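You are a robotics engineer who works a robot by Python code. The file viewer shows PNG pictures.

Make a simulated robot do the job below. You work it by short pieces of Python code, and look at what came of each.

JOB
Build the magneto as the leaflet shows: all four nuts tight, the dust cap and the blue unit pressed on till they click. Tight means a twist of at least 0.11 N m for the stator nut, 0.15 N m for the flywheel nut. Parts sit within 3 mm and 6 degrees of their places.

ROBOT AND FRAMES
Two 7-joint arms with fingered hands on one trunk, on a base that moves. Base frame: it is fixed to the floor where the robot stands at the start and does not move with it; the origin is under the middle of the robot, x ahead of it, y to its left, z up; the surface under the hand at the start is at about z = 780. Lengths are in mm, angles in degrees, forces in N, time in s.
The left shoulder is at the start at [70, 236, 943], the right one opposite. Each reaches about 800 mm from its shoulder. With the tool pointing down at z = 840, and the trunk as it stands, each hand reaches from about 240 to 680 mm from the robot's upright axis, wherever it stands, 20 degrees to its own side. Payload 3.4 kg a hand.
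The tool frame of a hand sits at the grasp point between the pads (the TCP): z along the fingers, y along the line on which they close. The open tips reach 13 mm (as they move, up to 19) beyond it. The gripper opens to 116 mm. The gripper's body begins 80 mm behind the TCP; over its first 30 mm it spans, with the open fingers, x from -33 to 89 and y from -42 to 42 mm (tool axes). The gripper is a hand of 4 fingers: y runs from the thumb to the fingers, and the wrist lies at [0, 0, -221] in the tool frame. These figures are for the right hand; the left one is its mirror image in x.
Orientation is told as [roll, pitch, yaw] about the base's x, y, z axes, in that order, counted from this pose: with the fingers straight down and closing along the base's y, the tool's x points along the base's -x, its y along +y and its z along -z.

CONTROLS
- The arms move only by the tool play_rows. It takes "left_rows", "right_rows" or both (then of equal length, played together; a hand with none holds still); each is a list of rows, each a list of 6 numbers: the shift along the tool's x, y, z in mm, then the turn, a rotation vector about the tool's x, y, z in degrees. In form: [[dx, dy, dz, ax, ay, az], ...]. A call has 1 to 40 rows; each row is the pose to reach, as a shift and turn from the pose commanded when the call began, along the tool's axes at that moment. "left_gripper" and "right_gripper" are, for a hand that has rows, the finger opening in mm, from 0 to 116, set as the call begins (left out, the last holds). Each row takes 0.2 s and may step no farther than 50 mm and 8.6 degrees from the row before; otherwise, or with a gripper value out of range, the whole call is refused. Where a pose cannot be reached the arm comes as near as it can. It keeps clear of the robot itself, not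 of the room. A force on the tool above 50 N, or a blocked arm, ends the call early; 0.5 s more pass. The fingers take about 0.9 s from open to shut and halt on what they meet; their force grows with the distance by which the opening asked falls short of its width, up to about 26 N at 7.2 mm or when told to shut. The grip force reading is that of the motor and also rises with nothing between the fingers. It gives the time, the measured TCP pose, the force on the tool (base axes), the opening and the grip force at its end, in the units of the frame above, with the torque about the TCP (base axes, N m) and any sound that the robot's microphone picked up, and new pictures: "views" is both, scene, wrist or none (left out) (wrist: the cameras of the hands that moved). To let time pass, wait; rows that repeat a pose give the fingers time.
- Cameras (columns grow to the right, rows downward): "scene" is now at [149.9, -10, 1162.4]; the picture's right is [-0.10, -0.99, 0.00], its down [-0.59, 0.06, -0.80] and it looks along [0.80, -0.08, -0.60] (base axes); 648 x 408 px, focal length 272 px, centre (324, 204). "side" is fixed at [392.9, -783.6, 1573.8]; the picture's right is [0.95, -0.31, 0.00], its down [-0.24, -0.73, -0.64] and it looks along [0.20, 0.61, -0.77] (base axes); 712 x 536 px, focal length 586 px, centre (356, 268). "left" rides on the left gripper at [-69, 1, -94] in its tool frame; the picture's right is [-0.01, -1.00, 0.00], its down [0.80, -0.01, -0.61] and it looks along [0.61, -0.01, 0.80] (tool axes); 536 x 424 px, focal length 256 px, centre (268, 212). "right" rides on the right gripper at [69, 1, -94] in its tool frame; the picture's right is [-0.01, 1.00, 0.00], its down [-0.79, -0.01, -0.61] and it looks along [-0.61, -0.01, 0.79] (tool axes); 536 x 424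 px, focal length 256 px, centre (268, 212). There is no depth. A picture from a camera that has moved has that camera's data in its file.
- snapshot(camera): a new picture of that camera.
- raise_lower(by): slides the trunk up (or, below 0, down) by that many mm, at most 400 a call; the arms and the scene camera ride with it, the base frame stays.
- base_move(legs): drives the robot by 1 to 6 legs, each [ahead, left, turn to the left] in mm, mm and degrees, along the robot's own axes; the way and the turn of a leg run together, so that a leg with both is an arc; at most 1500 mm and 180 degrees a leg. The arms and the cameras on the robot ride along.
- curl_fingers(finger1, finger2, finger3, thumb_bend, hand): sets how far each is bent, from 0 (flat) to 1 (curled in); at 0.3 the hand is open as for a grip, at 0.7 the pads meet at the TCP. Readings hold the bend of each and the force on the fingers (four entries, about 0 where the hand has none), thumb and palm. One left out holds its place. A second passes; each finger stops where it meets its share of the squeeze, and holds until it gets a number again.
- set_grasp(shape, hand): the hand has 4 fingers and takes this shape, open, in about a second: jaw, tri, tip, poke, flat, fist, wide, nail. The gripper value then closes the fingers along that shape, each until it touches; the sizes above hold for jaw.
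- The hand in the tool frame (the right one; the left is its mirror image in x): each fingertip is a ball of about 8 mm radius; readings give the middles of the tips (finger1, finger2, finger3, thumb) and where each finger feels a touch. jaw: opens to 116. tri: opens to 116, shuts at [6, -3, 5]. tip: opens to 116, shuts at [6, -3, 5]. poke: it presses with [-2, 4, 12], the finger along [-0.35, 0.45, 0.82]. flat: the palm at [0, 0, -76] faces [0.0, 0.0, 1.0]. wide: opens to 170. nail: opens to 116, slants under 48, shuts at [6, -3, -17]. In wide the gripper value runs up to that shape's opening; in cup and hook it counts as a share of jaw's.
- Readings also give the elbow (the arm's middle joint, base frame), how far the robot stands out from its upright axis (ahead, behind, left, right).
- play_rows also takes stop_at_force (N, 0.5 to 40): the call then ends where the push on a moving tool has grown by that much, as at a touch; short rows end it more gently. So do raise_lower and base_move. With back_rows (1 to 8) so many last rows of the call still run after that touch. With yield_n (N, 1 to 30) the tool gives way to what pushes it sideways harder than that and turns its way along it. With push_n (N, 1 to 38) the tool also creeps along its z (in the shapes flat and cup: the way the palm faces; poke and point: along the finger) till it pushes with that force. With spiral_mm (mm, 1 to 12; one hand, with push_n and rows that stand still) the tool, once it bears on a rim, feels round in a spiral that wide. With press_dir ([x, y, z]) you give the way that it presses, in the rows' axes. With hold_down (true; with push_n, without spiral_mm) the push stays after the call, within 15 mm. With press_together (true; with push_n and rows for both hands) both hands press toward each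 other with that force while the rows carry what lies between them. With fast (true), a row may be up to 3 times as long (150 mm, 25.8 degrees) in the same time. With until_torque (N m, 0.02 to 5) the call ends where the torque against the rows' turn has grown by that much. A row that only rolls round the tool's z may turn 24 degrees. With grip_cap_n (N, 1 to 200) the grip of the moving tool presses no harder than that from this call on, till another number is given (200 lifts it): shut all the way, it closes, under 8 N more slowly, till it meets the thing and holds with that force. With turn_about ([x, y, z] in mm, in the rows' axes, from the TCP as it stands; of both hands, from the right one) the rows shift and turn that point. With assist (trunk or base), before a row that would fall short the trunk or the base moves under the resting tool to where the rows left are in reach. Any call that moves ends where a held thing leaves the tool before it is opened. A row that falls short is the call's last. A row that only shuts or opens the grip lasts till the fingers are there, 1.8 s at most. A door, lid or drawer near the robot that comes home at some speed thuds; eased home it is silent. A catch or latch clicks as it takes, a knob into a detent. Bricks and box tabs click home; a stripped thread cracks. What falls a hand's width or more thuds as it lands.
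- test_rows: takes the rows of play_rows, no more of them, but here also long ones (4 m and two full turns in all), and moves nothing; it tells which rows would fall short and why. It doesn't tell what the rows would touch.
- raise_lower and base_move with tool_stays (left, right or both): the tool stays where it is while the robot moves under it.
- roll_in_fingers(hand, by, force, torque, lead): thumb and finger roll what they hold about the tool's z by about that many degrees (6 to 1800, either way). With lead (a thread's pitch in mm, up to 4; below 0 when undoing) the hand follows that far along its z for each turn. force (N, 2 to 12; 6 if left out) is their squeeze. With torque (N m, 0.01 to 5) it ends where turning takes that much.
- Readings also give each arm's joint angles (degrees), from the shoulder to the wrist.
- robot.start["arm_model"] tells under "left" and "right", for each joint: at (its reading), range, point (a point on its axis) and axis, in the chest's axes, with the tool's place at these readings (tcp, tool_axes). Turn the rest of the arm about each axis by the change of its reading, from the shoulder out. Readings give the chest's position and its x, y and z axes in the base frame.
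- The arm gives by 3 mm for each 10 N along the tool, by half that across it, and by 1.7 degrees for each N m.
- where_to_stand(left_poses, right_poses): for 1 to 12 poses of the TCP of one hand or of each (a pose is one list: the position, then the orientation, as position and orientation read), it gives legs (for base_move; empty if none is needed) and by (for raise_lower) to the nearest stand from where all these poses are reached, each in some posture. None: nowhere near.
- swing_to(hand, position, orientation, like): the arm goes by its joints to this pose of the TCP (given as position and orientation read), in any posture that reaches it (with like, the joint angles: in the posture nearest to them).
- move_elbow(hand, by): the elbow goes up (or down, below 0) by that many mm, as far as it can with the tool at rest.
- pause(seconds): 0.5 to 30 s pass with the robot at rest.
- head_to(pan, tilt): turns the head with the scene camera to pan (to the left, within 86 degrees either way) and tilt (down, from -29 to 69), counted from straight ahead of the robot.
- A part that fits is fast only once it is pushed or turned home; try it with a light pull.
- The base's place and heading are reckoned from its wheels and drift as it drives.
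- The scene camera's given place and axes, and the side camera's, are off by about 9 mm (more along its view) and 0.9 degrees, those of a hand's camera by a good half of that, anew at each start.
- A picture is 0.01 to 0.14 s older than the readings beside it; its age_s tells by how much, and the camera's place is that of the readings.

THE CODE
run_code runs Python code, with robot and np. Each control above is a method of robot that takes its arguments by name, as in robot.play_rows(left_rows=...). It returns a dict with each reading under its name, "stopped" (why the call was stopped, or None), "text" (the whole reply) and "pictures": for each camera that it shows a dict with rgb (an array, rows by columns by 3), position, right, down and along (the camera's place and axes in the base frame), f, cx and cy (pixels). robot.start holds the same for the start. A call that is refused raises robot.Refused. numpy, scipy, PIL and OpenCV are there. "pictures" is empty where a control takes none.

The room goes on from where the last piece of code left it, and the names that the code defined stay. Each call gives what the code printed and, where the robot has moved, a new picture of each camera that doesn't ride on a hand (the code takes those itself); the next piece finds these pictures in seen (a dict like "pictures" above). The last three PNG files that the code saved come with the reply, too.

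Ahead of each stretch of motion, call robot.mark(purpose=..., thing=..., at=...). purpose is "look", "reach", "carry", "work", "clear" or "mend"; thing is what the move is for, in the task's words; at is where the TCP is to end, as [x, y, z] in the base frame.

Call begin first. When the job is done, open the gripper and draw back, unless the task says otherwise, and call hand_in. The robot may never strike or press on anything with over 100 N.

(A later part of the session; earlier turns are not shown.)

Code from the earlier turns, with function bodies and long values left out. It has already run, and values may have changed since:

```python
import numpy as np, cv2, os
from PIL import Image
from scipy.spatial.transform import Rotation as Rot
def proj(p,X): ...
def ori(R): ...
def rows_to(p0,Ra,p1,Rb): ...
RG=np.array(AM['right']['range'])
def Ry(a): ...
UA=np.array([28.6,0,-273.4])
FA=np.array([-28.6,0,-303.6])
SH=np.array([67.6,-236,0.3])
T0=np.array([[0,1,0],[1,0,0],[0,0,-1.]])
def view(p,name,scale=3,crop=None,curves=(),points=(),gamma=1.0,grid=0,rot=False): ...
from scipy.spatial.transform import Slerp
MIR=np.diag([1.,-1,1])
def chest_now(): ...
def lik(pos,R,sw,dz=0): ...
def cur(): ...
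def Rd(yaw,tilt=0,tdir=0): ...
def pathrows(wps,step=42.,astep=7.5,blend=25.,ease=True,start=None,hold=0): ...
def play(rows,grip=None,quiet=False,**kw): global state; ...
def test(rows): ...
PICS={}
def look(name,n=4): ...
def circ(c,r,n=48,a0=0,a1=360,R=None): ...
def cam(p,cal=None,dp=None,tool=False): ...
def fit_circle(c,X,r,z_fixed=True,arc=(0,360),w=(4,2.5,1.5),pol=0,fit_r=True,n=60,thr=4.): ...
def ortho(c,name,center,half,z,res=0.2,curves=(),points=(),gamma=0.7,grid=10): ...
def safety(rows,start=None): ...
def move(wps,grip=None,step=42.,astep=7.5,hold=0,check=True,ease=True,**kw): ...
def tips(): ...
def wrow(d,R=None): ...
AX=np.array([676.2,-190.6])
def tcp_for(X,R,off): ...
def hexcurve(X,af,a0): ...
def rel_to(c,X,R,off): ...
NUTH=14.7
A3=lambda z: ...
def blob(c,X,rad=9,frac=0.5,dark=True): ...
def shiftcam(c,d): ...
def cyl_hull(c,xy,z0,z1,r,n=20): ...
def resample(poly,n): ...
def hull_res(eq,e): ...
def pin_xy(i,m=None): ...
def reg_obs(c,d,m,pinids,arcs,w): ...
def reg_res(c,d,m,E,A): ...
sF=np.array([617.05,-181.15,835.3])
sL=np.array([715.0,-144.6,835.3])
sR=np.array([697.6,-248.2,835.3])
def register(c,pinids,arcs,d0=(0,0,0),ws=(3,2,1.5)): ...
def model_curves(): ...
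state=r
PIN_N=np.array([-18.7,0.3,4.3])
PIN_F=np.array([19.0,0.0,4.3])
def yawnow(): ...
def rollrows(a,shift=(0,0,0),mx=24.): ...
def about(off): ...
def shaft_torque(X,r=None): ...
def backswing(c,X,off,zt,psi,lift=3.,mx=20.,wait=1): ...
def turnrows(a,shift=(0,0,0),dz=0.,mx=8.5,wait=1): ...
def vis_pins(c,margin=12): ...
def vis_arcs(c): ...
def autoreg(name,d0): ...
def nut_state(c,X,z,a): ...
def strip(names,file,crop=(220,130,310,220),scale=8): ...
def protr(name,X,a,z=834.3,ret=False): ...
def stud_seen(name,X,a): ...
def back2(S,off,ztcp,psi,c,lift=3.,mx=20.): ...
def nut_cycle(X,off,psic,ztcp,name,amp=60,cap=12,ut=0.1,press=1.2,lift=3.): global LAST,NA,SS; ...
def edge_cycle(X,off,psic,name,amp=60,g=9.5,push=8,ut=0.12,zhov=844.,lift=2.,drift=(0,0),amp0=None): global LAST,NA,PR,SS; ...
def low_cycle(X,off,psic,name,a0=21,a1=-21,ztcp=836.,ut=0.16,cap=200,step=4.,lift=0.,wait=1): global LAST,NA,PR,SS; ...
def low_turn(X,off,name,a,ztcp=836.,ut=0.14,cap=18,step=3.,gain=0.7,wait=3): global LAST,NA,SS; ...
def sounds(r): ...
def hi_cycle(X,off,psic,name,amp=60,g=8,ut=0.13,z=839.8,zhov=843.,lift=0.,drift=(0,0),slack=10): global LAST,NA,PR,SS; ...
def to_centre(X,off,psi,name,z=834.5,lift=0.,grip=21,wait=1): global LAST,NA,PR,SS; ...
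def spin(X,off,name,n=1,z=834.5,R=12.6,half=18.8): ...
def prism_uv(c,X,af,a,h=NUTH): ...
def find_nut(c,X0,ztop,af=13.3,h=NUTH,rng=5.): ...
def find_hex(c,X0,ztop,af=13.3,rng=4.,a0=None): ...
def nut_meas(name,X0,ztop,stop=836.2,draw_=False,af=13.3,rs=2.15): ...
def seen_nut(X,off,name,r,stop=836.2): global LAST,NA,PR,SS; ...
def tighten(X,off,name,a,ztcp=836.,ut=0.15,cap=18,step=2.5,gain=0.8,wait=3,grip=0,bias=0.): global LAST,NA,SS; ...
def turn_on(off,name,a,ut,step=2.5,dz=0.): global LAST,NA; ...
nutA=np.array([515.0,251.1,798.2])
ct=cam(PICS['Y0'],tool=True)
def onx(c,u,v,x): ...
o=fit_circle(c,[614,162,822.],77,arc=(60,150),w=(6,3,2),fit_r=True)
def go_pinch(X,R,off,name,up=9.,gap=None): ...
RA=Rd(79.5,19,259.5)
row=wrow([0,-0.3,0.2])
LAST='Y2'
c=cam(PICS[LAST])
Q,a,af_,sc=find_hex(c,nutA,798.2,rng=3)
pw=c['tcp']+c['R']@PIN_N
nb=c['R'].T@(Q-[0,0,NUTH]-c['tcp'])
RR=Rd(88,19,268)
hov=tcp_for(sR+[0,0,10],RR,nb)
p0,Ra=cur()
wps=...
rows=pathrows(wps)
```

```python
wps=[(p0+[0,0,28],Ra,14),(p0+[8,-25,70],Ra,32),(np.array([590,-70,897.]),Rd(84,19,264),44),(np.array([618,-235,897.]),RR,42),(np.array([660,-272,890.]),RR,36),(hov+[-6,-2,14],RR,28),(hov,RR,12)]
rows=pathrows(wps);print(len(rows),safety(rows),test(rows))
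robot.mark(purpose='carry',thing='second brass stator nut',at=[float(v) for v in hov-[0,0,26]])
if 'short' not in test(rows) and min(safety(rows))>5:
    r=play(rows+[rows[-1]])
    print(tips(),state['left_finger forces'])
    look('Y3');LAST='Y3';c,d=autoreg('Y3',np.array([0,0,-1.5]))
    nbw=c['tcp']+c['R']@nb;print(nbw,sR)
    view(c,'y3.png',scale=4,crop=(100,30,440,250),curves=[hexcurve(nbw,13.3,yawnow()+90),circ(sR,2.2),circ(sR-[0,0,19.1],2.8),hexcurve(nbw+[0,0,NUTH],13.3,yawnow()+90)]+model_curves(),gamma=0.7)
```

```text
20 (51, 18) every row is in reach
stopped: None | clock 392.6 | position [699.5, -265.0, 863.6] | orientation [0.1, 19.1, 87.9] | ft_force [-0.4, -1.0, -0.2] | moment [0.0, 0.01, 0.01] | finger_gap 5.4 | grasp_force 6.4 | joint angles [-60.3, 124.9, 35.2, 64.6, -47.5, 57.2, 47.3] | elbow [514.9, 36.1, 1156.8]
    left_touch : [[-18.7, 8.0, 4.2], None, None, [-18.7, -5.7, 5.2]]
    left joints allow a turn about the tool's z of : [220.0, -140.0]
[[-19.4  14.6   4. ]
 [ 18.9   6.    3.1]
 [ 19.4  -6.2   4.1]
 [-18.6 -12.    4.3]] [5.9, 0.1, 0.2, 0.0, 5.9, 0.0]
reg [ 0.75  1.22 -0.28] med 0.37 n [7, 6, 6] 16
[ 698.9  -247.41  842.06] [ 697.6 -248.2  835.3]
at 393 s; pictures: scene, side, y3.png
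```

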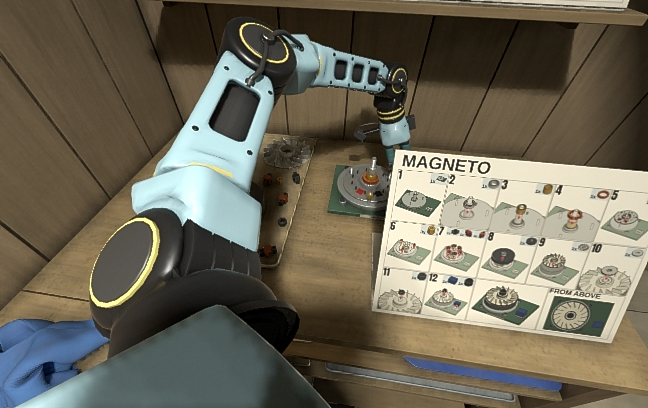

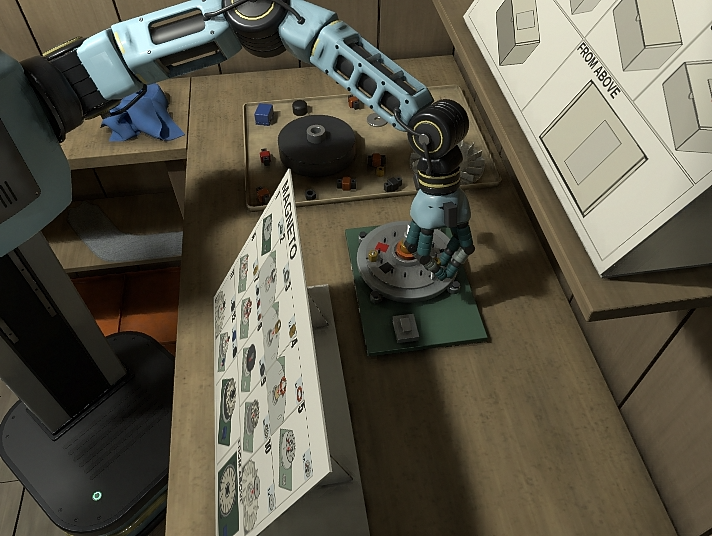

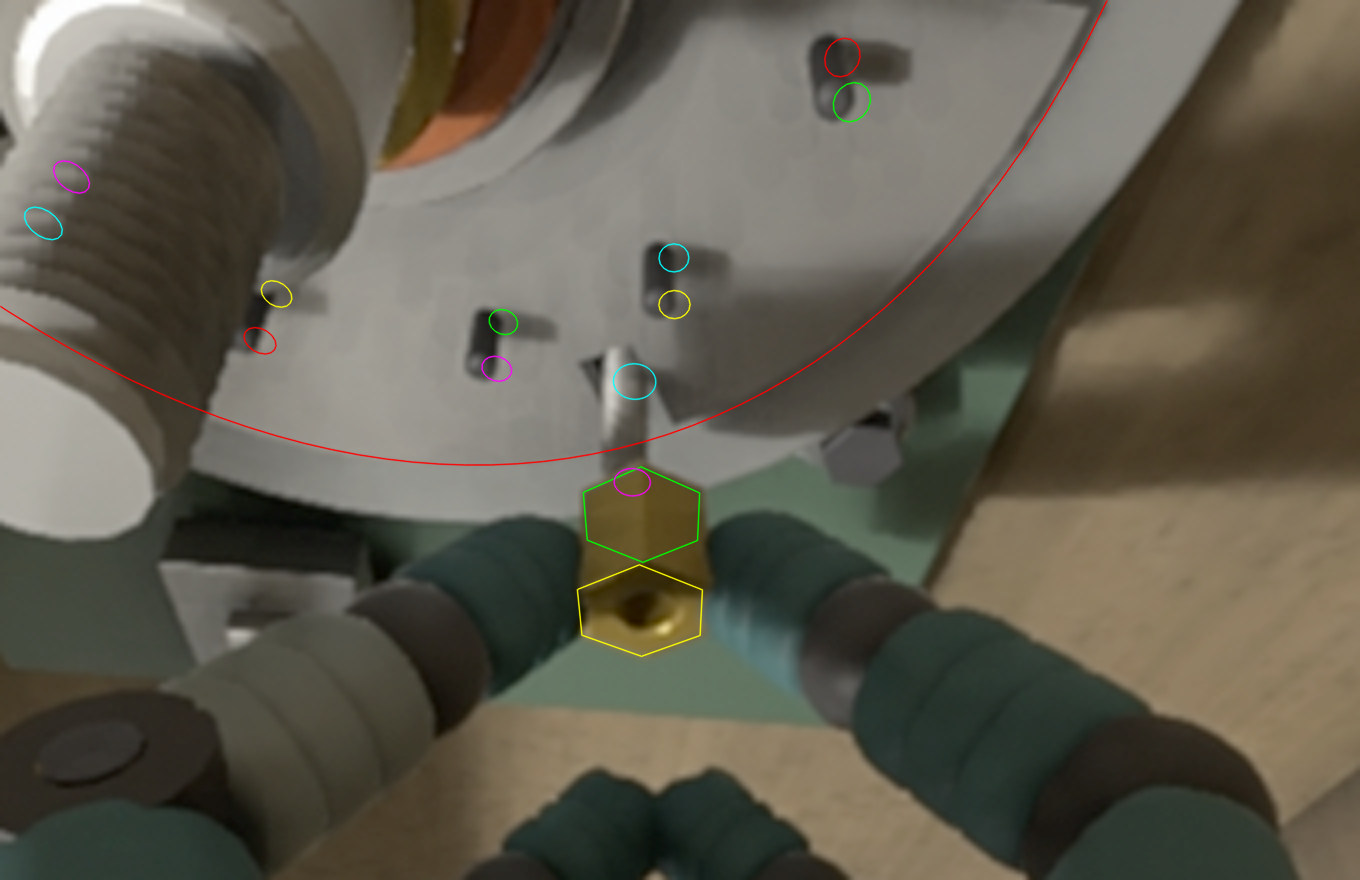

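```python
c0=cam(PICS['Y3'])
c,d=register(c0,[5,6,7],[(250,280),(300,345)],(2.6,1.2,-0.5))
nbw=c['tcp']+c['R']@nb;print(nbw,sR)
view(c,'y3.png',scale=6,crop=(180,30,400,210),curves=[hexcurve(nbw,13.3,yawnow()+90),circ(sR,2.2),circ(sR-[0,0,22.8],2.7),circ(sR-[0,0,5],2.7),hexcurve(nbw+[0,0,NUTH],13.3,yawnow()+90)]+model_curves(),gamma=0.7)
```

```text
reg [ 2.5   0.56 -1.1 ] med 0.19 n [24, 24, 20] 26
[ 700.65 -248.06  841.25] [ 697.6 -248.2  835.3]
at 393 s; pictures: y3.png
```

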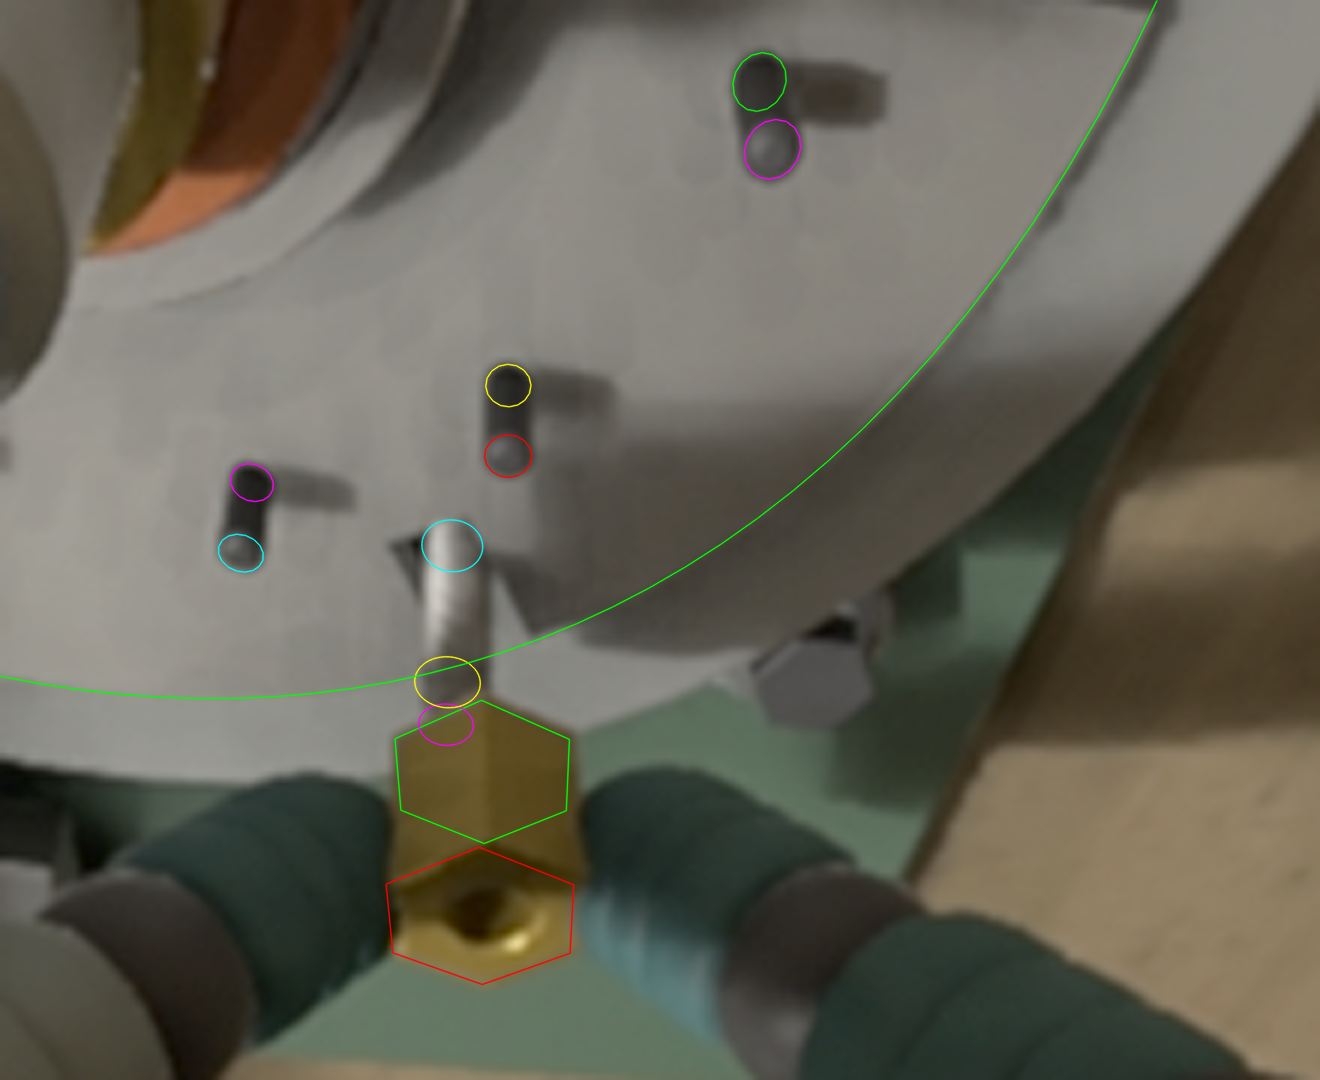

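```python
dx=np.array([-2.7,-0.1,0])
rows=[wrow(dx*0.7+[0,0,-1]),wrow(dx+[0,0,-2]),wrow(dx+[0,0,-3])]+[wrow(dx+[0,0,-3-2.0*k]) for k in range(1,9)]+[wrow(dx+[0,0,-19-1.2*k]) for k in range(1,6)]
r=play(rows,stop_at_force=3)
print(tips(),state['left_finger forces'])
look('Y4');LAST='Y4';c,d=register(cam(PICS['Y4']),[6,7],[(300,345)],d)
nbw=c['tcp']+c['R']@nb;print(nbw,sR,c['position'])
view(c,'y4.png',scale=5,crop=(150,30,400,230),curves=[hexcurve(nbw,13.3,yawnow()+90),circ(sR,2.2),hexcurve(nbw+[0,0,NUTH],13.3,yawnow()+90)]+model_curves(),gamma=0.7)
```

```text
stopped: stopped in row 14 (left hand): the force on the tool changed by as much as was asked; the commanded pose now lies on the row's line, as far along as the tool got | clock 395.9 | position [697.4, -263.9, 844.0] | orientation [0.1, 19.1, 87.9] | ft_force [-0.3, -1.3, -1.5] | moment [-0.01, -0.02, 0.06] | finger_gap 6.9 | grasp_force 6.0 | joint angles [-60.3, 126.8, 29.7, 65.3, -42.5, 52.9, 45.1] | elbow [512.3, 31.2, 1156.5]
    left_touch : [[-19.0, 8.6, 4.1], None, None, [-19.0, -5.9, 3.9]]
    left joints allow a turn about the tool's z of : [220.0, -150.0]
    stopped in row 14 (left hand) : the force on the tool changed by as much as was asked; the commanded pose now lies on the row's line, as far along as the tool got
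[[-19.4  14.6   4. ]
 [ 18.9   6.    3.1]
 [ 19.4  -6.2   4.1]
 [-18.6 -11.9   3.4]] [5.9, 0.0, 0.0, 0.0, 5.5, 0.0]
reg [ 2.04 -0.08 -1.61] med 0.21 n [24, 22] 22
[ 697.9  -247.88  820.83] [ 697.6 -248.2  835.3] [ 703.2  -161.93  908.25]
at 396 s; pictures: scene, side, y4.png
```

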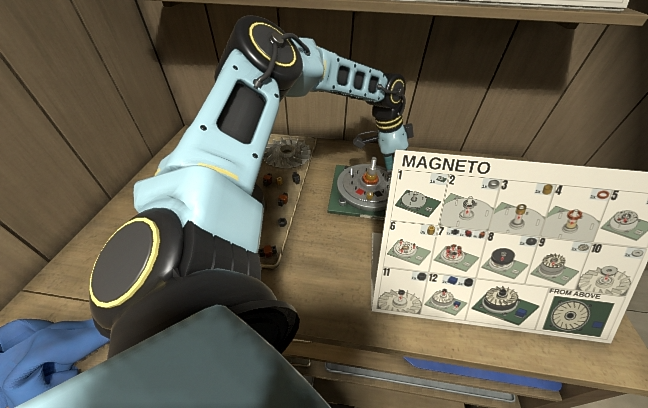

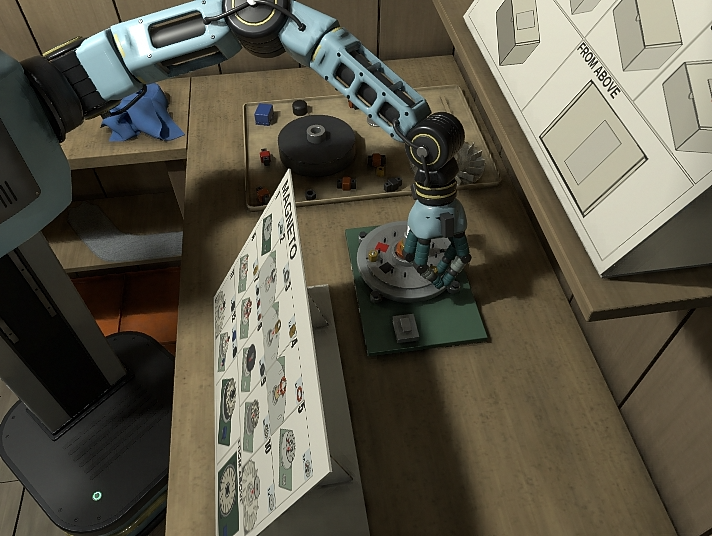

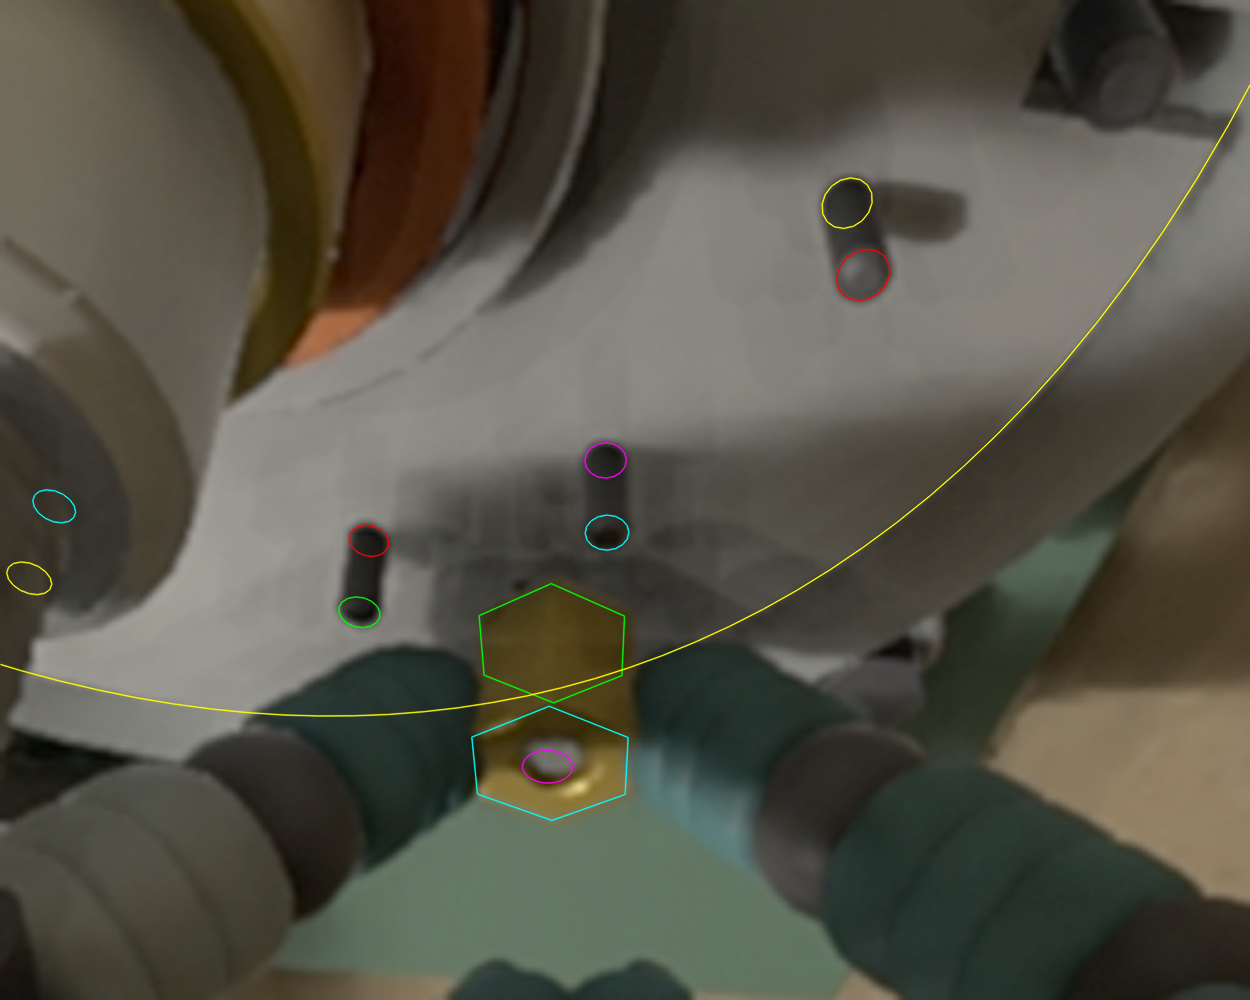

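```python
SS=np.array([696.2,-248.1,836.4]);XR=SS.copy();PR=-0.6;NA=58.
def unlean(off,psi,z,name,X,grip=21,zmid=2.5):
    c=cam(PICS[LAST]);p0,Ra=cur();pw=c['tcp']+c['R']@off;o_=p0-c['tcp']
    R1=Rd(psi);sl=Slerp([0,1],Rot.from_matrix(np.array([Ra,R1])));tot=np.degrees(Rot.from_matrix(Ra.T@R1).magnitude());n=int(np.ceil(tot/7.5))
    y0=yawnow();tl=np.degrees(np.arccos(-Ra[2,2]));td=np.degrees(np.arctan2(Ra[1,2],Ra[0,2]));dy=(psi-y0+180)%360-180
    n=int(np.ceil((abs(dy)+0.6*tl)/7.5));rows=[[0.]*6];X1=np.r_[SS[:2],z-off[2]]
    for k in range(1,n+1):
        s_=k/n;u_=min(1,s_*1.8);R_=Rd(y0+dy*s_,tl*(1-u_),td+dy*s_);Xk=pw+(X1-pw)*min(1,2.5*s_)
        rows.append([float(v) for v in rows_to(p0,Ra,tcp_for(Xk,R_,off)+o_,R_)])
    r=play(rows+[rows[-1]],grip=grip,quiet=True)
    return seen_nut(X,off,name,r,stop=X[2])
robot.mark(purpose='work',thing='second brass stator nut (screw down)',at=[703.,-266.,836.])
r=unlean(PIN_N,147.,842.5,'Y5',XR)
view(cam(PICS['Y5']),'y5.png',scale=2,gamma=0.7)
```

```text
Y5 t 399.3 yaw 117.5 z 843.9 pinch-stud [-2.4  1. ] protr -0.40 flats 58.0 (was 58.0) af 14.2 sc 2.7 F [-0.4, -0.3, -0.7] [0.1, 0.1, 0.1, 0.1, 0.1, 0.1] None
at 399 s; pictures: scene, side, y5.png
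```

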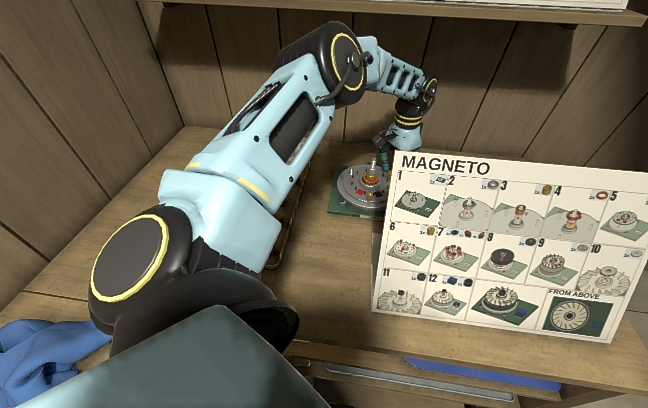

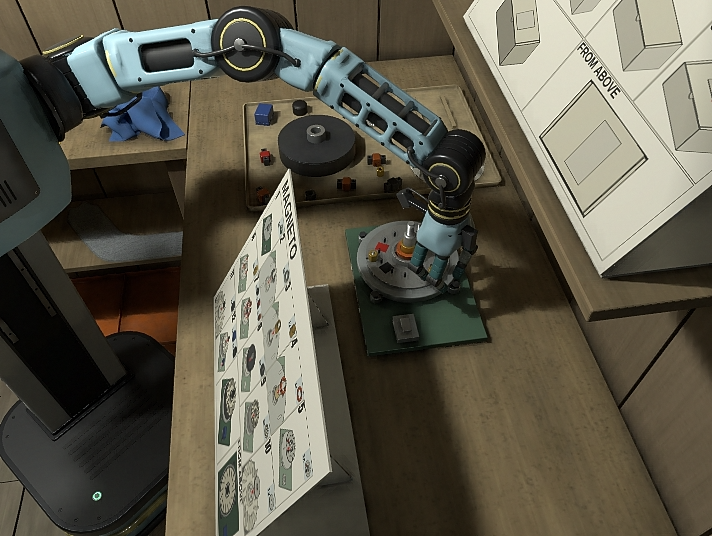

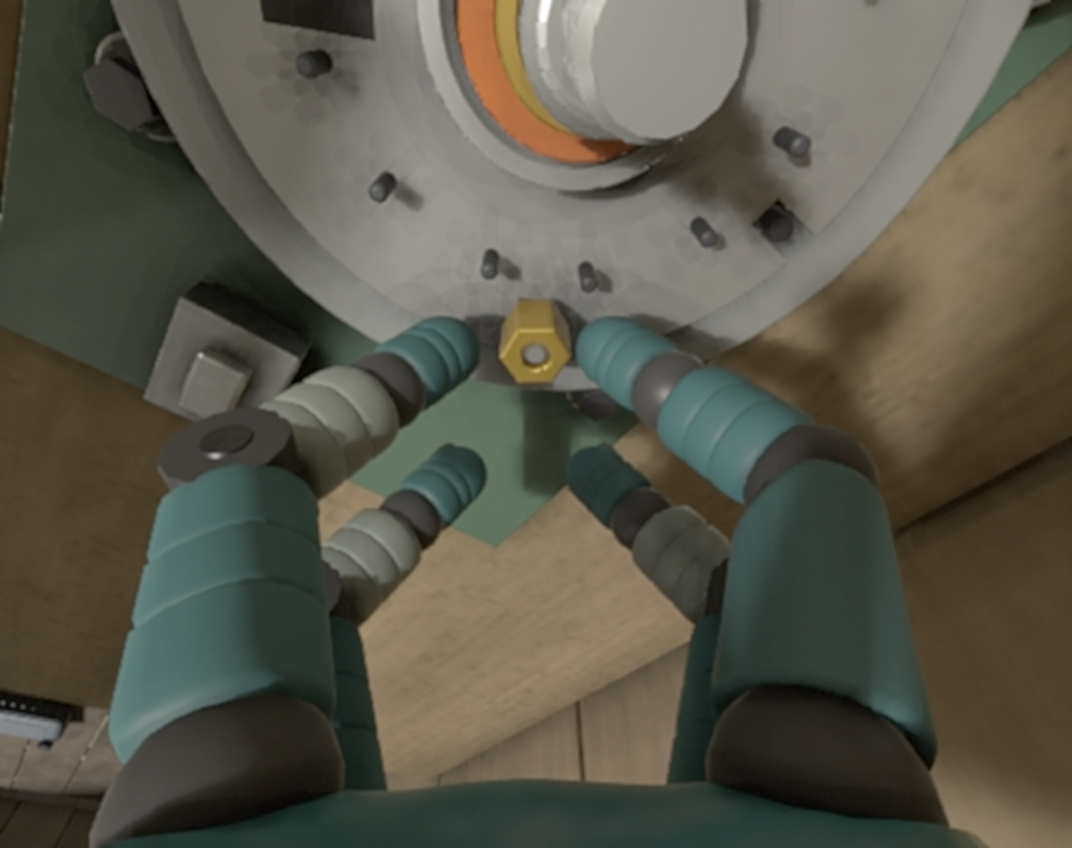

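```python
print(r['text'])
```

```text
clock: 399.3
left_position: [702.8, -263.6, 844.0]
left_orientation: [0.0, 2.2, 117.5]
left_ft_force: [-0.4, -0.3, -0.7]
left_moment: [0.02, 0.0, -0.01]
left_finger_gap: 22.0
left_grasp_force: 0.0
left_shape: tip
left_bend: [0.63, 0.63, 0.63, 0.62]
left_finger forces: [0.1, 0.1, 0.1, 0.1, 0.1, 0.1]
left_fingertips: [[-18.8, 17.7, 4.8], [19.7, 18.5, 3.5], [19.7, -17.4, 4.0], [-18.7, -19.2, 5.6]]
left_joint angles: [-65.9, 145.7, 17.1, 49.1, -31.3, 64.9, 74.3]
left_elbow: [488.0, -52.1, 1161.8]
left hand out of reach, approached as far as the arm can: row 7 (row 7: joint 1, 2 at its end (1 is at the shoulder); short by 4.0 mm and 6.0 degrees)
right_position: [34.4, -468.8, 1200.3]
right_orientation: [0.0, 0.0, -58.6]
right_ft_force: [0.2, -0.1, -0.4]
right_moment: [0.0, 0.0, 0.06]
right_finger_gap: 115.9
right_grasp_force: 0.1
right_shape: jaw
right_bend: [0.3, 0.3, 0.3, 0.3]
right_finger forces: [0.0, 0.0, 0.1, 0.0, 0.1, 0.0]
right_fingertips: [[19.3, 66.3, 5.4], [-19.5, 66.5, 4.8], [-19.0, -65.9, 5.1], [19.4, -66.3, 4.7]]
right_joint angles: [147.5, 40.0, -109.3, 82.2, -49.2, 114.7, 133.8]
right_elbow: [-220.5, -376.0, 1281.7]
left joints allow a turn about the tool's z of: [240.0, -90.0]
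trunk travel left (down, up): [-599.0, 341.0]
robot x, y, heading: [8.4, -3.8, -58.6]
stands out: [620.0, 263.0, 515.0, 464.0]
chest position: [11.3, -4.4, 1093.4]
chest axes: [[0.5215, -0.8533, -0.0029], [0.8533, 0.5215, -0.0005], [0.0019, -0.0022, 1.0]]
head pan, tilt: [58.1, 45.1]
at 399 s; pictures: none, as the robot has not moved
```

```python
print(RG)
def sols(pos,R,dz=0,sws=range(-180,180,10)):
    return [(sw,q,e) for sw in sws for q,e in lik(pos,R,sw,dz)]
for dz in (0,-50,-100,-150):
    for nm,X_,off,ps in (('sR',XR,PIN_N,(85,110,140)),('sL far',sL,PIN_F,(25,50,75))):
        for psi in ps:
            R_=Rd(psi);g=tcp_for([X_[0],X_[1],831],R_,off);S_=sols(g,R_,dz)
            A_=[s_ for s_ in S_ if s_[1][0]<0 and s_[1][1]>90];B_=[s_ for s_ in S_ if s_[1][0]>0]
            print(dz,nm,psi,'this branch sw',[s_[0] for s_ in A_],'| other',(B_[0][0],B_[-1][0]) if B_ else None, np.round(A_[len(A_)//2][1]) if A_ else '')
```

```text
[[ -66.  170.]
 [ -23.  147.]
 [-147.  147.]
 [   2.  144.]
 [-164.  164.]
 [-115.  115.]
 [-172.  172.]]
0 sR 85 this branch sw [] | other (-150, 130) 
0 sR 110 this branch sw [] | other (-150, 130) 
0 sR 140 this branch sw [] | other (-150, 130) 
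0 sL far 25 this branch sw [120, 130, 140, 150, 160, 170] | other (-160, 120) [-53. 133.   4.  62. -35.  61. -27.]
0 sL far 50 this branch sw [120, 130, 140, 150, 160, 170] | other (-160, 120) [-50. 132.   2.  65. -35.  60.  -1.]
0 sL far 75 this branch sw [110, 120, 130, 140, 150, 160, 170] | other (-160, 110) [-48. 126.   8.  69. -47.  62.  30.]
-50 sR 85 this branch sw [140] | other (-150, 130) [-66. 144.  28.  45. -42.  75.  45.]
-50 sR 110 this branch sw [] | other (-150, 130) 
-50 sR 140 this branch sw [] | other (-150, 130) 
-50 sL far 25 this branch sw [110, 120, 130, 140, 150, 160, 170] | other (-160, 110) [-46. 129.   9.  62. -43.  69. -23.]
-50 sL far 50 this branch sw [110, 120, 130, 140, 150, 160, 170] | other (-160, 110) [-43. 129.   7.  66. -44.  68.   3.]
-50 sL far 75 this branch sw [110, 120, 130, 140, 150, 160, 170] | other (-160, 110) [-40. 129.   4.  69. -44.  67.  29.]
-100 sR 85 this branch sw [130, 140] | other (-150, 130) [-61. 146.  27.  43. -40.  81.  44.]
-100 sR 110 this branch sw [130, 140] | other (-150, 130) [-63. 146.  28.  39. -40.  82.  67.]
-100 sR 140 this branch sw [140] | other (-150, 130) [-65. 146.  28.  36. -40.  83.  96.]
-100 sL far 25 this branch sw [100, 110, 120, 130, 140, 150, 160] | other (-160, 110) [-42. 127.  17.  61. -51.  78. -21.]
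-100 sL far 50 this branch sw [100, 110, 120, 130, 140, 150, 160] | other (-170, 110) [-39. 126.  14.  64. -51.  77.   5.]
-100 sL far 75 this branch sw [100, 110, 120, 130, 140, 150, 160] | other (-170, 110) [-35. 126.  11.  68. -51.  77.  31.]
-150 sR 85 this branch sw [120, 130] | other (-150, 130) [-61. 145.  37.  37. -49.  90.  44.]
-150 sR 110 this branch sw [130] | other (-150, 130) [-64. 147.  39.  31. -49.  92.  67.]
-150 sR 140 this branch sw [] | other (-150, 130) 
-150 sL far 25 this branch sw [90, 100, 110, 120, 130, 140, 150, 160] | other (-170, 110) [-39. 130.  16.  57. -49.  85. -23.]
-150 sL far 50 this branch sw [90, 100, 110, 120, 130, 140, 150, 160] | other (-170, 110) [-35. 129.  13.  60. -49.  84.   3.]
-150 sL far 75 this branch sw [90, 100, 110, 120, 130, 140, 150, 160] | other (-170, 110) [-32. 129.  10.  64. -49.  83.  29.]
at 399 s; pictures: none, as the robot has not moved
```

```python
nutC=np.array([714.8,54.1,798.2]);L_=[]
for k,p_ in PICS.items():
    try: c=cam(p_)
    except Exception: continue
    u,v=proj(c,nutC);dd=nutC-c['position']
    if dd@c['along']>0 and 20<u<516 and 20<v<404: L_.append((round(np.linalg.norm(dd)),k,int(u),int(v),round(np.degrees(np.arccos(-dd[2]/np.linalg.norm(dd))))))
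print(sorted(L_)[:25])
ims=[]
for _,k,u,v,an in sorted(L_)[:6]:
    im=ortho(cam(PICS[k]),None,(705,48),75,800,res=0.33);cv2.putText(im,k,(40,50),0,0.8,(255,255,0),2);ims.append(im)
Image.fromarray(np.vstack([np.hstack(ims[:3]),np.hstack(ims[3:6])])).save('nc.png')
```

```text
[(137, 'O2', 456, 178, 46), (152, 'O', 439, 158, 41), (232, 'B', 322, 166, 30), (294, 'H', 25, 123, 44), (327, 'W2b', 89, 325, 65), (328, 'V11', 91, 322, 65), (328, 'W0b', 92, 323, 65), (328, 'W12b', 89, 324, 65), (330, 'W17b', 91, 321, 65), (331, 'O5', 34, 174, 50), (331, 'W11b', 91, 318, 65), (331, 'W16b', 91, 319, 65), (331, 'W1b', 96, 321, 65), (331, 'W4b', 93, 318, 65), (331, 'W5b', 95, 319, 64), (331, 'W6b', 96, 319, 65), (332, 'W10b', 92, 318, 65), (332, 'W9b', 94, 317, 64), (333, 'O6', 31, 175, 50), (333, 'W8b', 93, 315, 64), (334, 'M', 459, 376, 62), (334, 'O4', 32, 174, 50), (337, 'C', 462, 286, 62), (337, 'O3', 30, 173, 50), (342, 'O7', 75, 159, 53)]
at 399 s; pictures: nc.png
```

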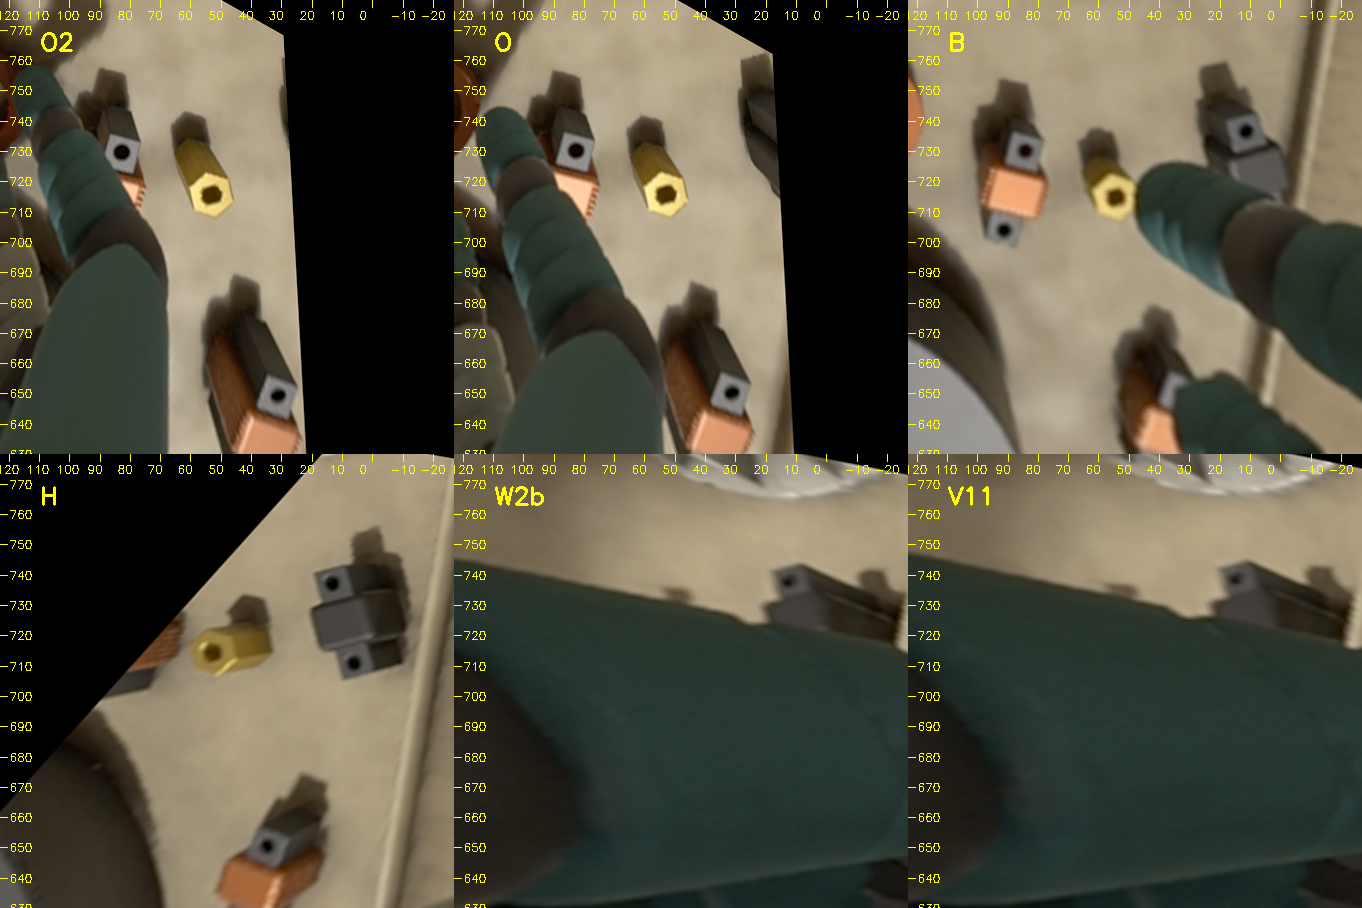

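```python
def finger_pts(ytip,ztip=4.6):
    B=np.array([28.5,-79.]);Tp=np.array([ytip,ztip]);v=Tp-B;L=min(np.linalg.norm(v),96.0);a=np.arctan2(v[0],v[1])+np.arccos((46.8**2+L*L-49.3**2)/(2*46.8*L))
    M=B+46.8*np.array([np.sin(a),np.cos(a)]);u=(M-Tp)/np.linalg.norm(M-Tp);pts=[]
    for s_ in np.arange(0,17.6,3.5): pts.append((*(Tp+u*s_),8.))
    for s_ in np.arange(21,46,4): pts.append((*(Tp+u*s_),9.5))
    for t_ in np.linspace(0,1,9): pts.append((*(M+(B-M)*t_),12.5 if t_==0 else 11.5))
    return np.array(pts)
def hand_pts(gn,gf=None):
    """spheres (x,y,z,r) of the hand; gn, gf: gaps of the near and far pair; tags 0..3 finger1,2,3,thumb, 4 body"""
    gf=gn if gf is None else gf;out=[];tag=[]
    for i,(x_,sg,g_) in enumerate(((-19,1,gn),(19,1,gf),(19,-1,gf),(-19,-1,gn))):
        f_=finger_pts(8+g_/2);out+=[(x_,sg*y_,z_,r_1) for y_,z_,r_1 in f_]+[(x_+e_,sg*(8+g_/2+1),13.6,1.) for e_ in(-4,0,4)];tag+=[i]*(len(f_)+3)
    for x_ in (-22,0,22):
        for y_ in (-31,-15,0,15,31): out.append((x_,y_,-88,12.));tag.append(4)
    for y_ in (-8,8): out+=[(-72,y_,-100,14.),(-52,y_,-112,10.)];tag+=[4,4]
    return np.array(out,float),np.array(tag)
def sd_box(Pw,ctr,az,half,z0,z1):
    a=np.radians(az);d_=Pw[:,:2]-np.array(ctr)[:2];q=np.stack([np.abs(d_@[np.cos(a),np.sin(a)])-half[0],np.abs(d_@[-np.sin(a),np.cos(a)])-half[1],np.abs(Pw[:,2]-(z0+z1)/2)-(z1-z0)/2],1)
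    return np.linalg.norm(np.clip(q,0,None),axis=1)+np.minimum(q.max(1),0)
def sd_cyl(Pw,ctr,r_1,z0,z1):
    q=np.stack([np.linalg.norm(Pw[:,:2]-np.array(ctr)[:2],axis=1)-r_1,np.abs(Pw[:,2]-(z0+z1)/2)-(z1-z0)/2],1);return np.linalg.norm(np.clip(q,0,None),axis=1)+np.minimum(q.max(1),0)
def coil_sh(h1,h2,z0=783.5):
    h1=np.array(h1[:2]);h2=np.array(h2[:2]);m_=(h1+h2)/2;az=np.degrees(np.arctan2(*(h2-h1)[::-1]))
    return [('box',m_,az,(19.5,5.6),z0,z0+18.5),('box',m_,az,(8.,10.),z0,z0+21.5)]
def seg_sh(a,b,w,z0,z1):
    a=np.array(a,float);b=np.array(b,float);return ('box',(a+b)/2,np.degrees(np.arctan2(*(b-a)[::-1])),(np.linalg.norm(b-a)/2,w),z0,z1)
OBJ={'o2':coil_sh((730.2,84),(703.5,90.5)),'black':coil_sh((737.3,13),(711.2,5.5)),'o3':coil_sh((649.5,33),(623,40)),'red':coil_sh((504.5,177.5),(504,150)),'o1':coil_sh((736.9,277.4),(733,305)),
 'fly':[('cyl',(614,162),79,783,821),('cyl',(614,162),18,783,841)],'fan':[('cyl',(857,40),80,783,812)],'fnut':[('cyl',(564.8,34.1),12,783,795)],
 'rim':[seg_sh((441,40),(491,325),2,780,793.7),seg_sh((441,38),(925,-46),2,780,793.7)],
 'shaft':[('cyl',AX,6.3,780,897),('cyl',AX,10,780,871),('cyl',AX,13.3,780,850),('cyl',AX,20,780,836),('cyl',AX,26.8,780,829),('cyl',AX,71.2,780,816.2)],
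 'pins':[('cyl',pin_xy(i),1.8,816,825.5) for i in range(12)],'nF':[('cyl',sF,7.6,816,831.5),('cyl',sF,2.7,816,835.5)],'nR':[('cyl',sR,7.6,816,835.5)],'nL':[('cyl',sL,7.6,816,835.5)]}
def clear(tcp,R,gn,gf=None,skip=(),only=None,pts=None):
    Hh,tag=hand_pts(gn,gf) if pts is None else pts;Pw=np.array(tcp)+Hh[:,:3]@R.T;out={}
    for k,sh in OBJ.items():
        if k in skip or (only and k not in only): continue
        dd=np.min([(sd_box(Pw,*s_[1:]) if s_[0]=='box' else sd_cyl(Pw,*s_[1:]))-Hh[:,3] for s_ in sh],0);out[k]=(round(float(dd.min()),1),int(tag[dd.argmin()]))
    return out
def worst(o): k=min(o,key=lambda k:o[k][0]);return (o[k][0],k,o[k][1])
Q,a,af_,sc=find_hex(cam(PICS['O2']),nutC,798.2);print(Q,a,af_);Q,a,af_,sc=find_hex(cam(PICS['O']),nutC,798.2);print(Q,a,af_)
res=[]
for off,nm,sg in ((PIN_N,'N',180),(PIN_F,'F',0)):
    for psi in np.arange(-120,241,5):
        e_=(psi+90-a+30)%60-30
        if abs(e_)>11: continue
        for lean in (0,10,15,20,25,30):
            R_=Rd(psi,lean,psi+sg);g=tcp_for([nutC[0],nutC[1],795],R_,off)
            w1=worst(clear(g,R_,21));w2=worst(clear(g,R_,*((9,-4) if nm=='N' else (-4,9))))
            res.append((min(w1,w2),nm,psi,lean,e_))
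for lean in (0,10,15,20,25,30): print(lean,sorted([x_ for x_ in res if x_[3]==lean],reverse=True)[:5])
```

```text
[714.   52.2 798.2] 42.0 13.450000000000001
[714.4  52.2 798.2] 43.0 13.450000000000001
0 [((-6.2, 'o2', 3), 'N', np.int64(200), 0, np.float64(7.0)), ((-6.4, 'o2', 2), 'F', np.int64(200), 0, np.float64(7.0)), ((-6.4, 'o2', 1), 'F', np.int64(20), 0, np.float64(7.0)), ((-6.5, 'o2', 0), 'N', np.int64(20), 0, np.float64(7.0)), ((-6.8, 'o2', 2), 'F', np.int64(195), 0, np.float64(2.0))]
10 [((-4.7, 'o2', 3), 'N', np.int64(200), 10, np.float64(7.0)), ((-4.8, 'o2', 1), 'F', np.int64(20), 10, np.float64(7.0)), ((-6.6, 'o2', 3), 'N', np.int64(195), 10, np.float64(2.0)), ((-6.8, 'o2', 1), 'F', np.int64(15), 10, np.float64(2.0)), ((-7.0, 'o2', 2), 'F', np.int64(200), 10, np.float64(7.0))]
15 [((-4.1, 'o2', 3), 'N', np.int64(200), 15, np.float64(7.0)), ((-4.2, 'o2', 1), 'F', np.int64(20), 15, np.float64(7.0)), ((-5.5, 'o2', 3), 'F', np.int64(140), 15, np.float64(7.0)), ((-5.5, 'o2', 3), 'F', np.int64(135), 15, np.float64(2.0)), ((-5.5, 'o2', 3), 'F', np.int64(130), 15, np.float64(-3.0))]
20 [((-3.1, 'o2', 3), 'F', np.int64(130), 20, np.float64(-3.0)), ((-3.2, 'o2', 1), 'N', np.int64(-50), 20, np.float64(-3.0)), ((-3.5, 'o2', 3), 'N', np.int64(200), 20, np.float64(7.0)), ((-3.5, 'o2', 3), 'F', np.int64(140), 20, np.float64(7.0)), ((-3.6, 'o2', 1), 'N', np.int64(-40), 20, np.float64(7.0))]
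25 [((-2.1, 'o2', 3), 'F', np.int64(140), 25, np.float64(7.0)), ((-2.1, 'o2', 3), 'F', np.int64(135), 25, np.float64(2.0)), ((-2.1, 'o2', 3), 'F', np.int64(130), 25, np.float64(-3.0)), ((-2.2, 'o2', 3), 'F', np.int64(125), 25, np.float64(-8.0)), ((-2.2, 'o2', 1), 'N', np.int64(-40), 25, np.float64(7.0))]
30 [((0.9, 'o2', 3), 'F', np.int64(130), 30, np.float64(-3.0)), ((0.8, 'o2', 1), 'N', np.int64(-45), 30, np.float64(2.0)), ((0.8, 'o2', 1), 'N', np.int64(-50), 30, np.float64(-3.0)), ((0.7, 'o2', 2), 'F', np.int64(135), 30, np.float64(2.0)), ((-0.6, 'o2', 0), 'N', np.int64(-40), 30, np.float64(7.0))]
at 399 s; pictures: none, as the robot has not moved
```

```python
def lfk(q,dz=0):
    c_,C_=chest_now();q=np.array(q,float)
    Rs=Rot.from_euler('YXZ',-q[:3],degrees=True).as_matrix();el=SH+Rs@UA;R4=Rs@Ry(-np.radians(q[3]));wr=el+R4@FA
    Rm=R4@Rot.from_euler('ZYZ',-q[4:],degrees=True).as_matrix()@T0;p=wr+Rm[:,2]*221.4
    f=lambda v:c_+[0,0,dz]+C_@(MIR@v)
    return f(p),C_@(MIR@Rm@np.diag([-1.,1,1])),f(el),f(wr)
p_,R_,e_,w_=lfk(state['left_joint angles']);print(p_.round(1),np.round(ori(R_),1),e_.round())
for X_ in ([640,0,900],[650,40,900],[680,30,890],[640,80,900],[620,-30,900]):
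    R_=Rd(73);S_=sols(X_,R_,0,range(60,150,6))
    print(X_)
    for sw,q,e in S_: print('  ',sw,np.round(q).astype(int).tolist(),np.round(e).astype(int).tolist())
```

```text
[ 701.4 -260.2  844.5] [  0.    2.2 117.6] [ 489.  -52. 1162.]
[640, 0, 900]
   60 [-24, 66, 48, 105, -108, 115, 38] [458, 213, 1001]
   60 [156, 114, -132, 105, -108, 115, 38] [458, 213, 1001]
   66 [-34, 69, 53, 105, -103, 111, 39] [458, 223, 1021]
   66 [146, 111, -127, 105, -103, 111, 39] [458, 223, 1021]
   72 [-47, 72, 62, 105, -99, 106, 40] [458, 231, 1041]
   72 [133, 108, -118, 105, -99, 106, 40] [458, 231, 1041]
   78 [-62, 74, 73, 105, -95, 102, 41] [457, 237, 1063]
   78 [118, 106, -107, 105, -95, 102, 41] [457, 237, 1063]
   84 [100, 105, -93, 105, -91, 97, 41] [456, 240, 1084]
   90 [81, 106, -78, 105, -87, 93, 41] [455, 242, 1106]
   96 [65, 107, -66, 105, -83, 88, 40] [453, 241, 1128]
   102 [51, 110, -56, 105, -79, 84, 40] [451, 238, 1150]
   108 [40, 113, -49, 105, -75, 79, 39] [449, 232, 1171]
   114 [32, 116, -45, 105, -71, 75, 37] [446, 224, 1192]
   120 [24, 120, -42, 105, -66, 71, 36] [443, 215, 1211]
   126 [18, 124, -40, 105, -61, 67, 33] [440, 203, 1229]
   132 [13, 127, -39, 105, -56, 63, 31] [437, 190, 1247]
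   138 [8, 131, -38, 105, -51, 59, 28] [433, 174, 1262]
   144 [3, 135, -39, 105, -45, 56, 24] [430, 158, 1276]
[650, 40, 900]
   60 [-34, 64, 58, 103, -108, 115, 31] [444, 231, 1003]
   60 [146, 116, -122, 103, -108, 115, 31] [444, 231, 1003]
   66 [-44, 66, 64, 103, -103, 110, 33] [443, 241, 1022]
   66 [136, 114, -116, 103, -103, 110, 33] [443, 241, 1022]
   72 [-56, 68, 72, 103, -99, 106, 34] [442, 249, 1042]
   72 [124, 112, -108, 103, -99, 106, 34] [442, 249, 1042]
   78 [111, 111, -100, 103, -95, 102, 34] [441, 254, 1063]
   84 [97, 110, -90, 103, -91, 97, 34] [440, 258, 1085]
   90 [83, 111, -80, 103, -87, 93, 34] [438, 259, 1106]
   96 [70, 112, -72, 103, -83, 88, 34] [437, 258, 1128]
   102 [59, 114, -64, 103, -79, 84, 33] [435, 254, 1149]
   108 [48, 116, -58, 103, -75, 79, 32] [433, 249, 1170]
   114 [39, 119, -54, 103, -70, 75, 31] [431, 241, 1191]
   120 [32, 122, -51, 103, -66, 71, 29] [430, 231, 1210]
   126 [25, 125, -49, 103, -61, 67, 27] [428, 220, 1228]
   132 [19, 128, -47, 103, -56, 63, 24] [426, 206, 1245]
   138 [13, 132, -46, 103, -51, 59, 21] [424, 191, 1260]
   144 [8, 135, -46, 103, -45, 56, 18] [422, 174, 1274]
[680, 30, 890]
   60 [-24, 67, 48, 95, -111, 112, 28] [460, 213, 1006]
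   60 [156, 113, -132, 95, -111, 112, 28] [460, 213, 1006]
   66 [-34, 70, 54, 95, -106, 108, 29] [460, 222, 1024]
   66 [146, 110, -126, 95, -106, 108, 29] [460, 222, 1024]
   72 [-46, 72, 61, 95, -101, 104, 30] [459, 229, 1043]
   72 [134, 108, -119, 95, -101, 104, 30] [459, 229, 1043]
   78 [-61, 74, 72, 95, -97, 100, 31] [459, 234, 1062]
   78 [119, 106, -108, 95, -97, 100, 31] [459, 234, 1062]
   84 [102, 105, -96, 95, -93, 96, 32] [458, 237, 1082]
   90 [84, 105, -82, 95, -88, 92, 32] [458, 238, 1102]
   96 [67, 106, -70, 95, -84, 87, 31] [457, 237, 1122]
   102 [53, 108, -60, 95, -80, 83, 31] [456, 234, 1142]
   108 [41, 111, -53, 95, -75, 79, 30] [455, 229, 1161]
   114 [32, 114, -48, 95, -71, 75, 28] [453, 222, 1180]
   120 [24, 117, -44, 95, -66, 71, 27] [452, 213, 1198]
   126 [17, 120, -42, 95, -61, 68, 25] [450, 202, 1215]
   132 [11, 124, -41, 95, -56, 64, 22] [449, 189, 1230]
   138 [6, 127, -41, 95, -50, 61, 20] [447, 175, 1244]
   144 [1, 131, -41, 95, -44, 58, 16] [446, 160, 1257]
[640, 80, 900]
   66 [-53, 60, 74, 106, -103, 111, 28] [419, 264, 1020]
   66 [127, 120, -106, 106, -103, 111, 28] [419, 264, 1020]
   72 [-63, 62, 79, 106, -99, 106, 29] [417, 271, 1041]
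   72 [117, 118, -101, 106, -99, 106, 29] [417, 271, 1041]
   78 [107, 118, -95, 106, -95, 102, 30] [415, 277, 1062]
   84 [96, 118, -88, 106, -91, 97, 30] [413, 280, 1084]
   90 [85, 118, -82, 106, -87, 93, 30] [412, 281, 1106]
   96 [75, 119, -76, 106, -83, 88, 29] [410, 280, 1128]
   102 [65, 120, -71, 106, -79, 83, 29] [409, 277, 1150]
   108 [56, 122, -67, 106, -75, 79, 28] [407, 271, 1172]
   114 [48, 124, -63, 106, -71, 75, 26] [406, 263, 1192]
   120 [40, 127, -60, 106, -66, 70, 24] [405, 252, 1212]
   126 [33, 129, -58, 106, -62, 66, 22] [405, 240, 1231]
   132 [27, 132, -57, 106, -57, 62, 20] [404, 226, 1248]
   138 [21, 135, -55, 106, -51, 59, 17] [404, 210, 1263]
   144 [15, 138, -55, 106, -45, 55, 13] [404, 193, 1277]
[620, -30, 900]
   66 [-27, 70, 45, 109, -102, 111, 46] [465, 212, 1018]
   66 [153, 110, -135, 109, -102, 111, 46] [465, 212, 1018]
   72 [-39, 73, 54, 109, -98, 106, 47] [466, 220, 1039]
   72 [141, 107, -126, 109, -98, 106, 47] [466, 220, 1039]
   78 [-56, 76, 67, 109, -94, 102, 47] [466, 226, 1061]
   78 [124, 104, -113, 109, -94, 102, 47] [466, 226, 1061]
   84 [103, 103, -96, 109, -91, 97, 48] [465, 230, 1084]
   90 [80, 103, -76, 109, -87, 93, 47] [463, 231, 1106]
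   96 [60, 105, -61, 109, -83, 88, 47] [462, 230, 1129]
   102 [45, 108, -50, 109, -79, 83, 46] [459, 227, 1151]
   108 [34, 111, -42, 109, -75, 79, 45] [456, 222, 1173]
   114 [26, 115, -38, 109, -71, 74, 44] [453, 214, 1194]
   120 [20, 119, -35, 109, -67, 70, 42] [449, 205, 1214]
   126 [14, 124, -34, 109, -62, 66, 40] [445, 193, 1233]
   132 [9, 128, -33, 109, -57, 62, 37] [440, 179, 1250]
   138 [5, 132, -33, 109, -52, 58, 34] [435, 164, 1266]
   144 [1, 136, -33, 109, -46, 55, 30] [430, 147, 1281]
at 399 s; pictures: none, as the robot has not moved
```

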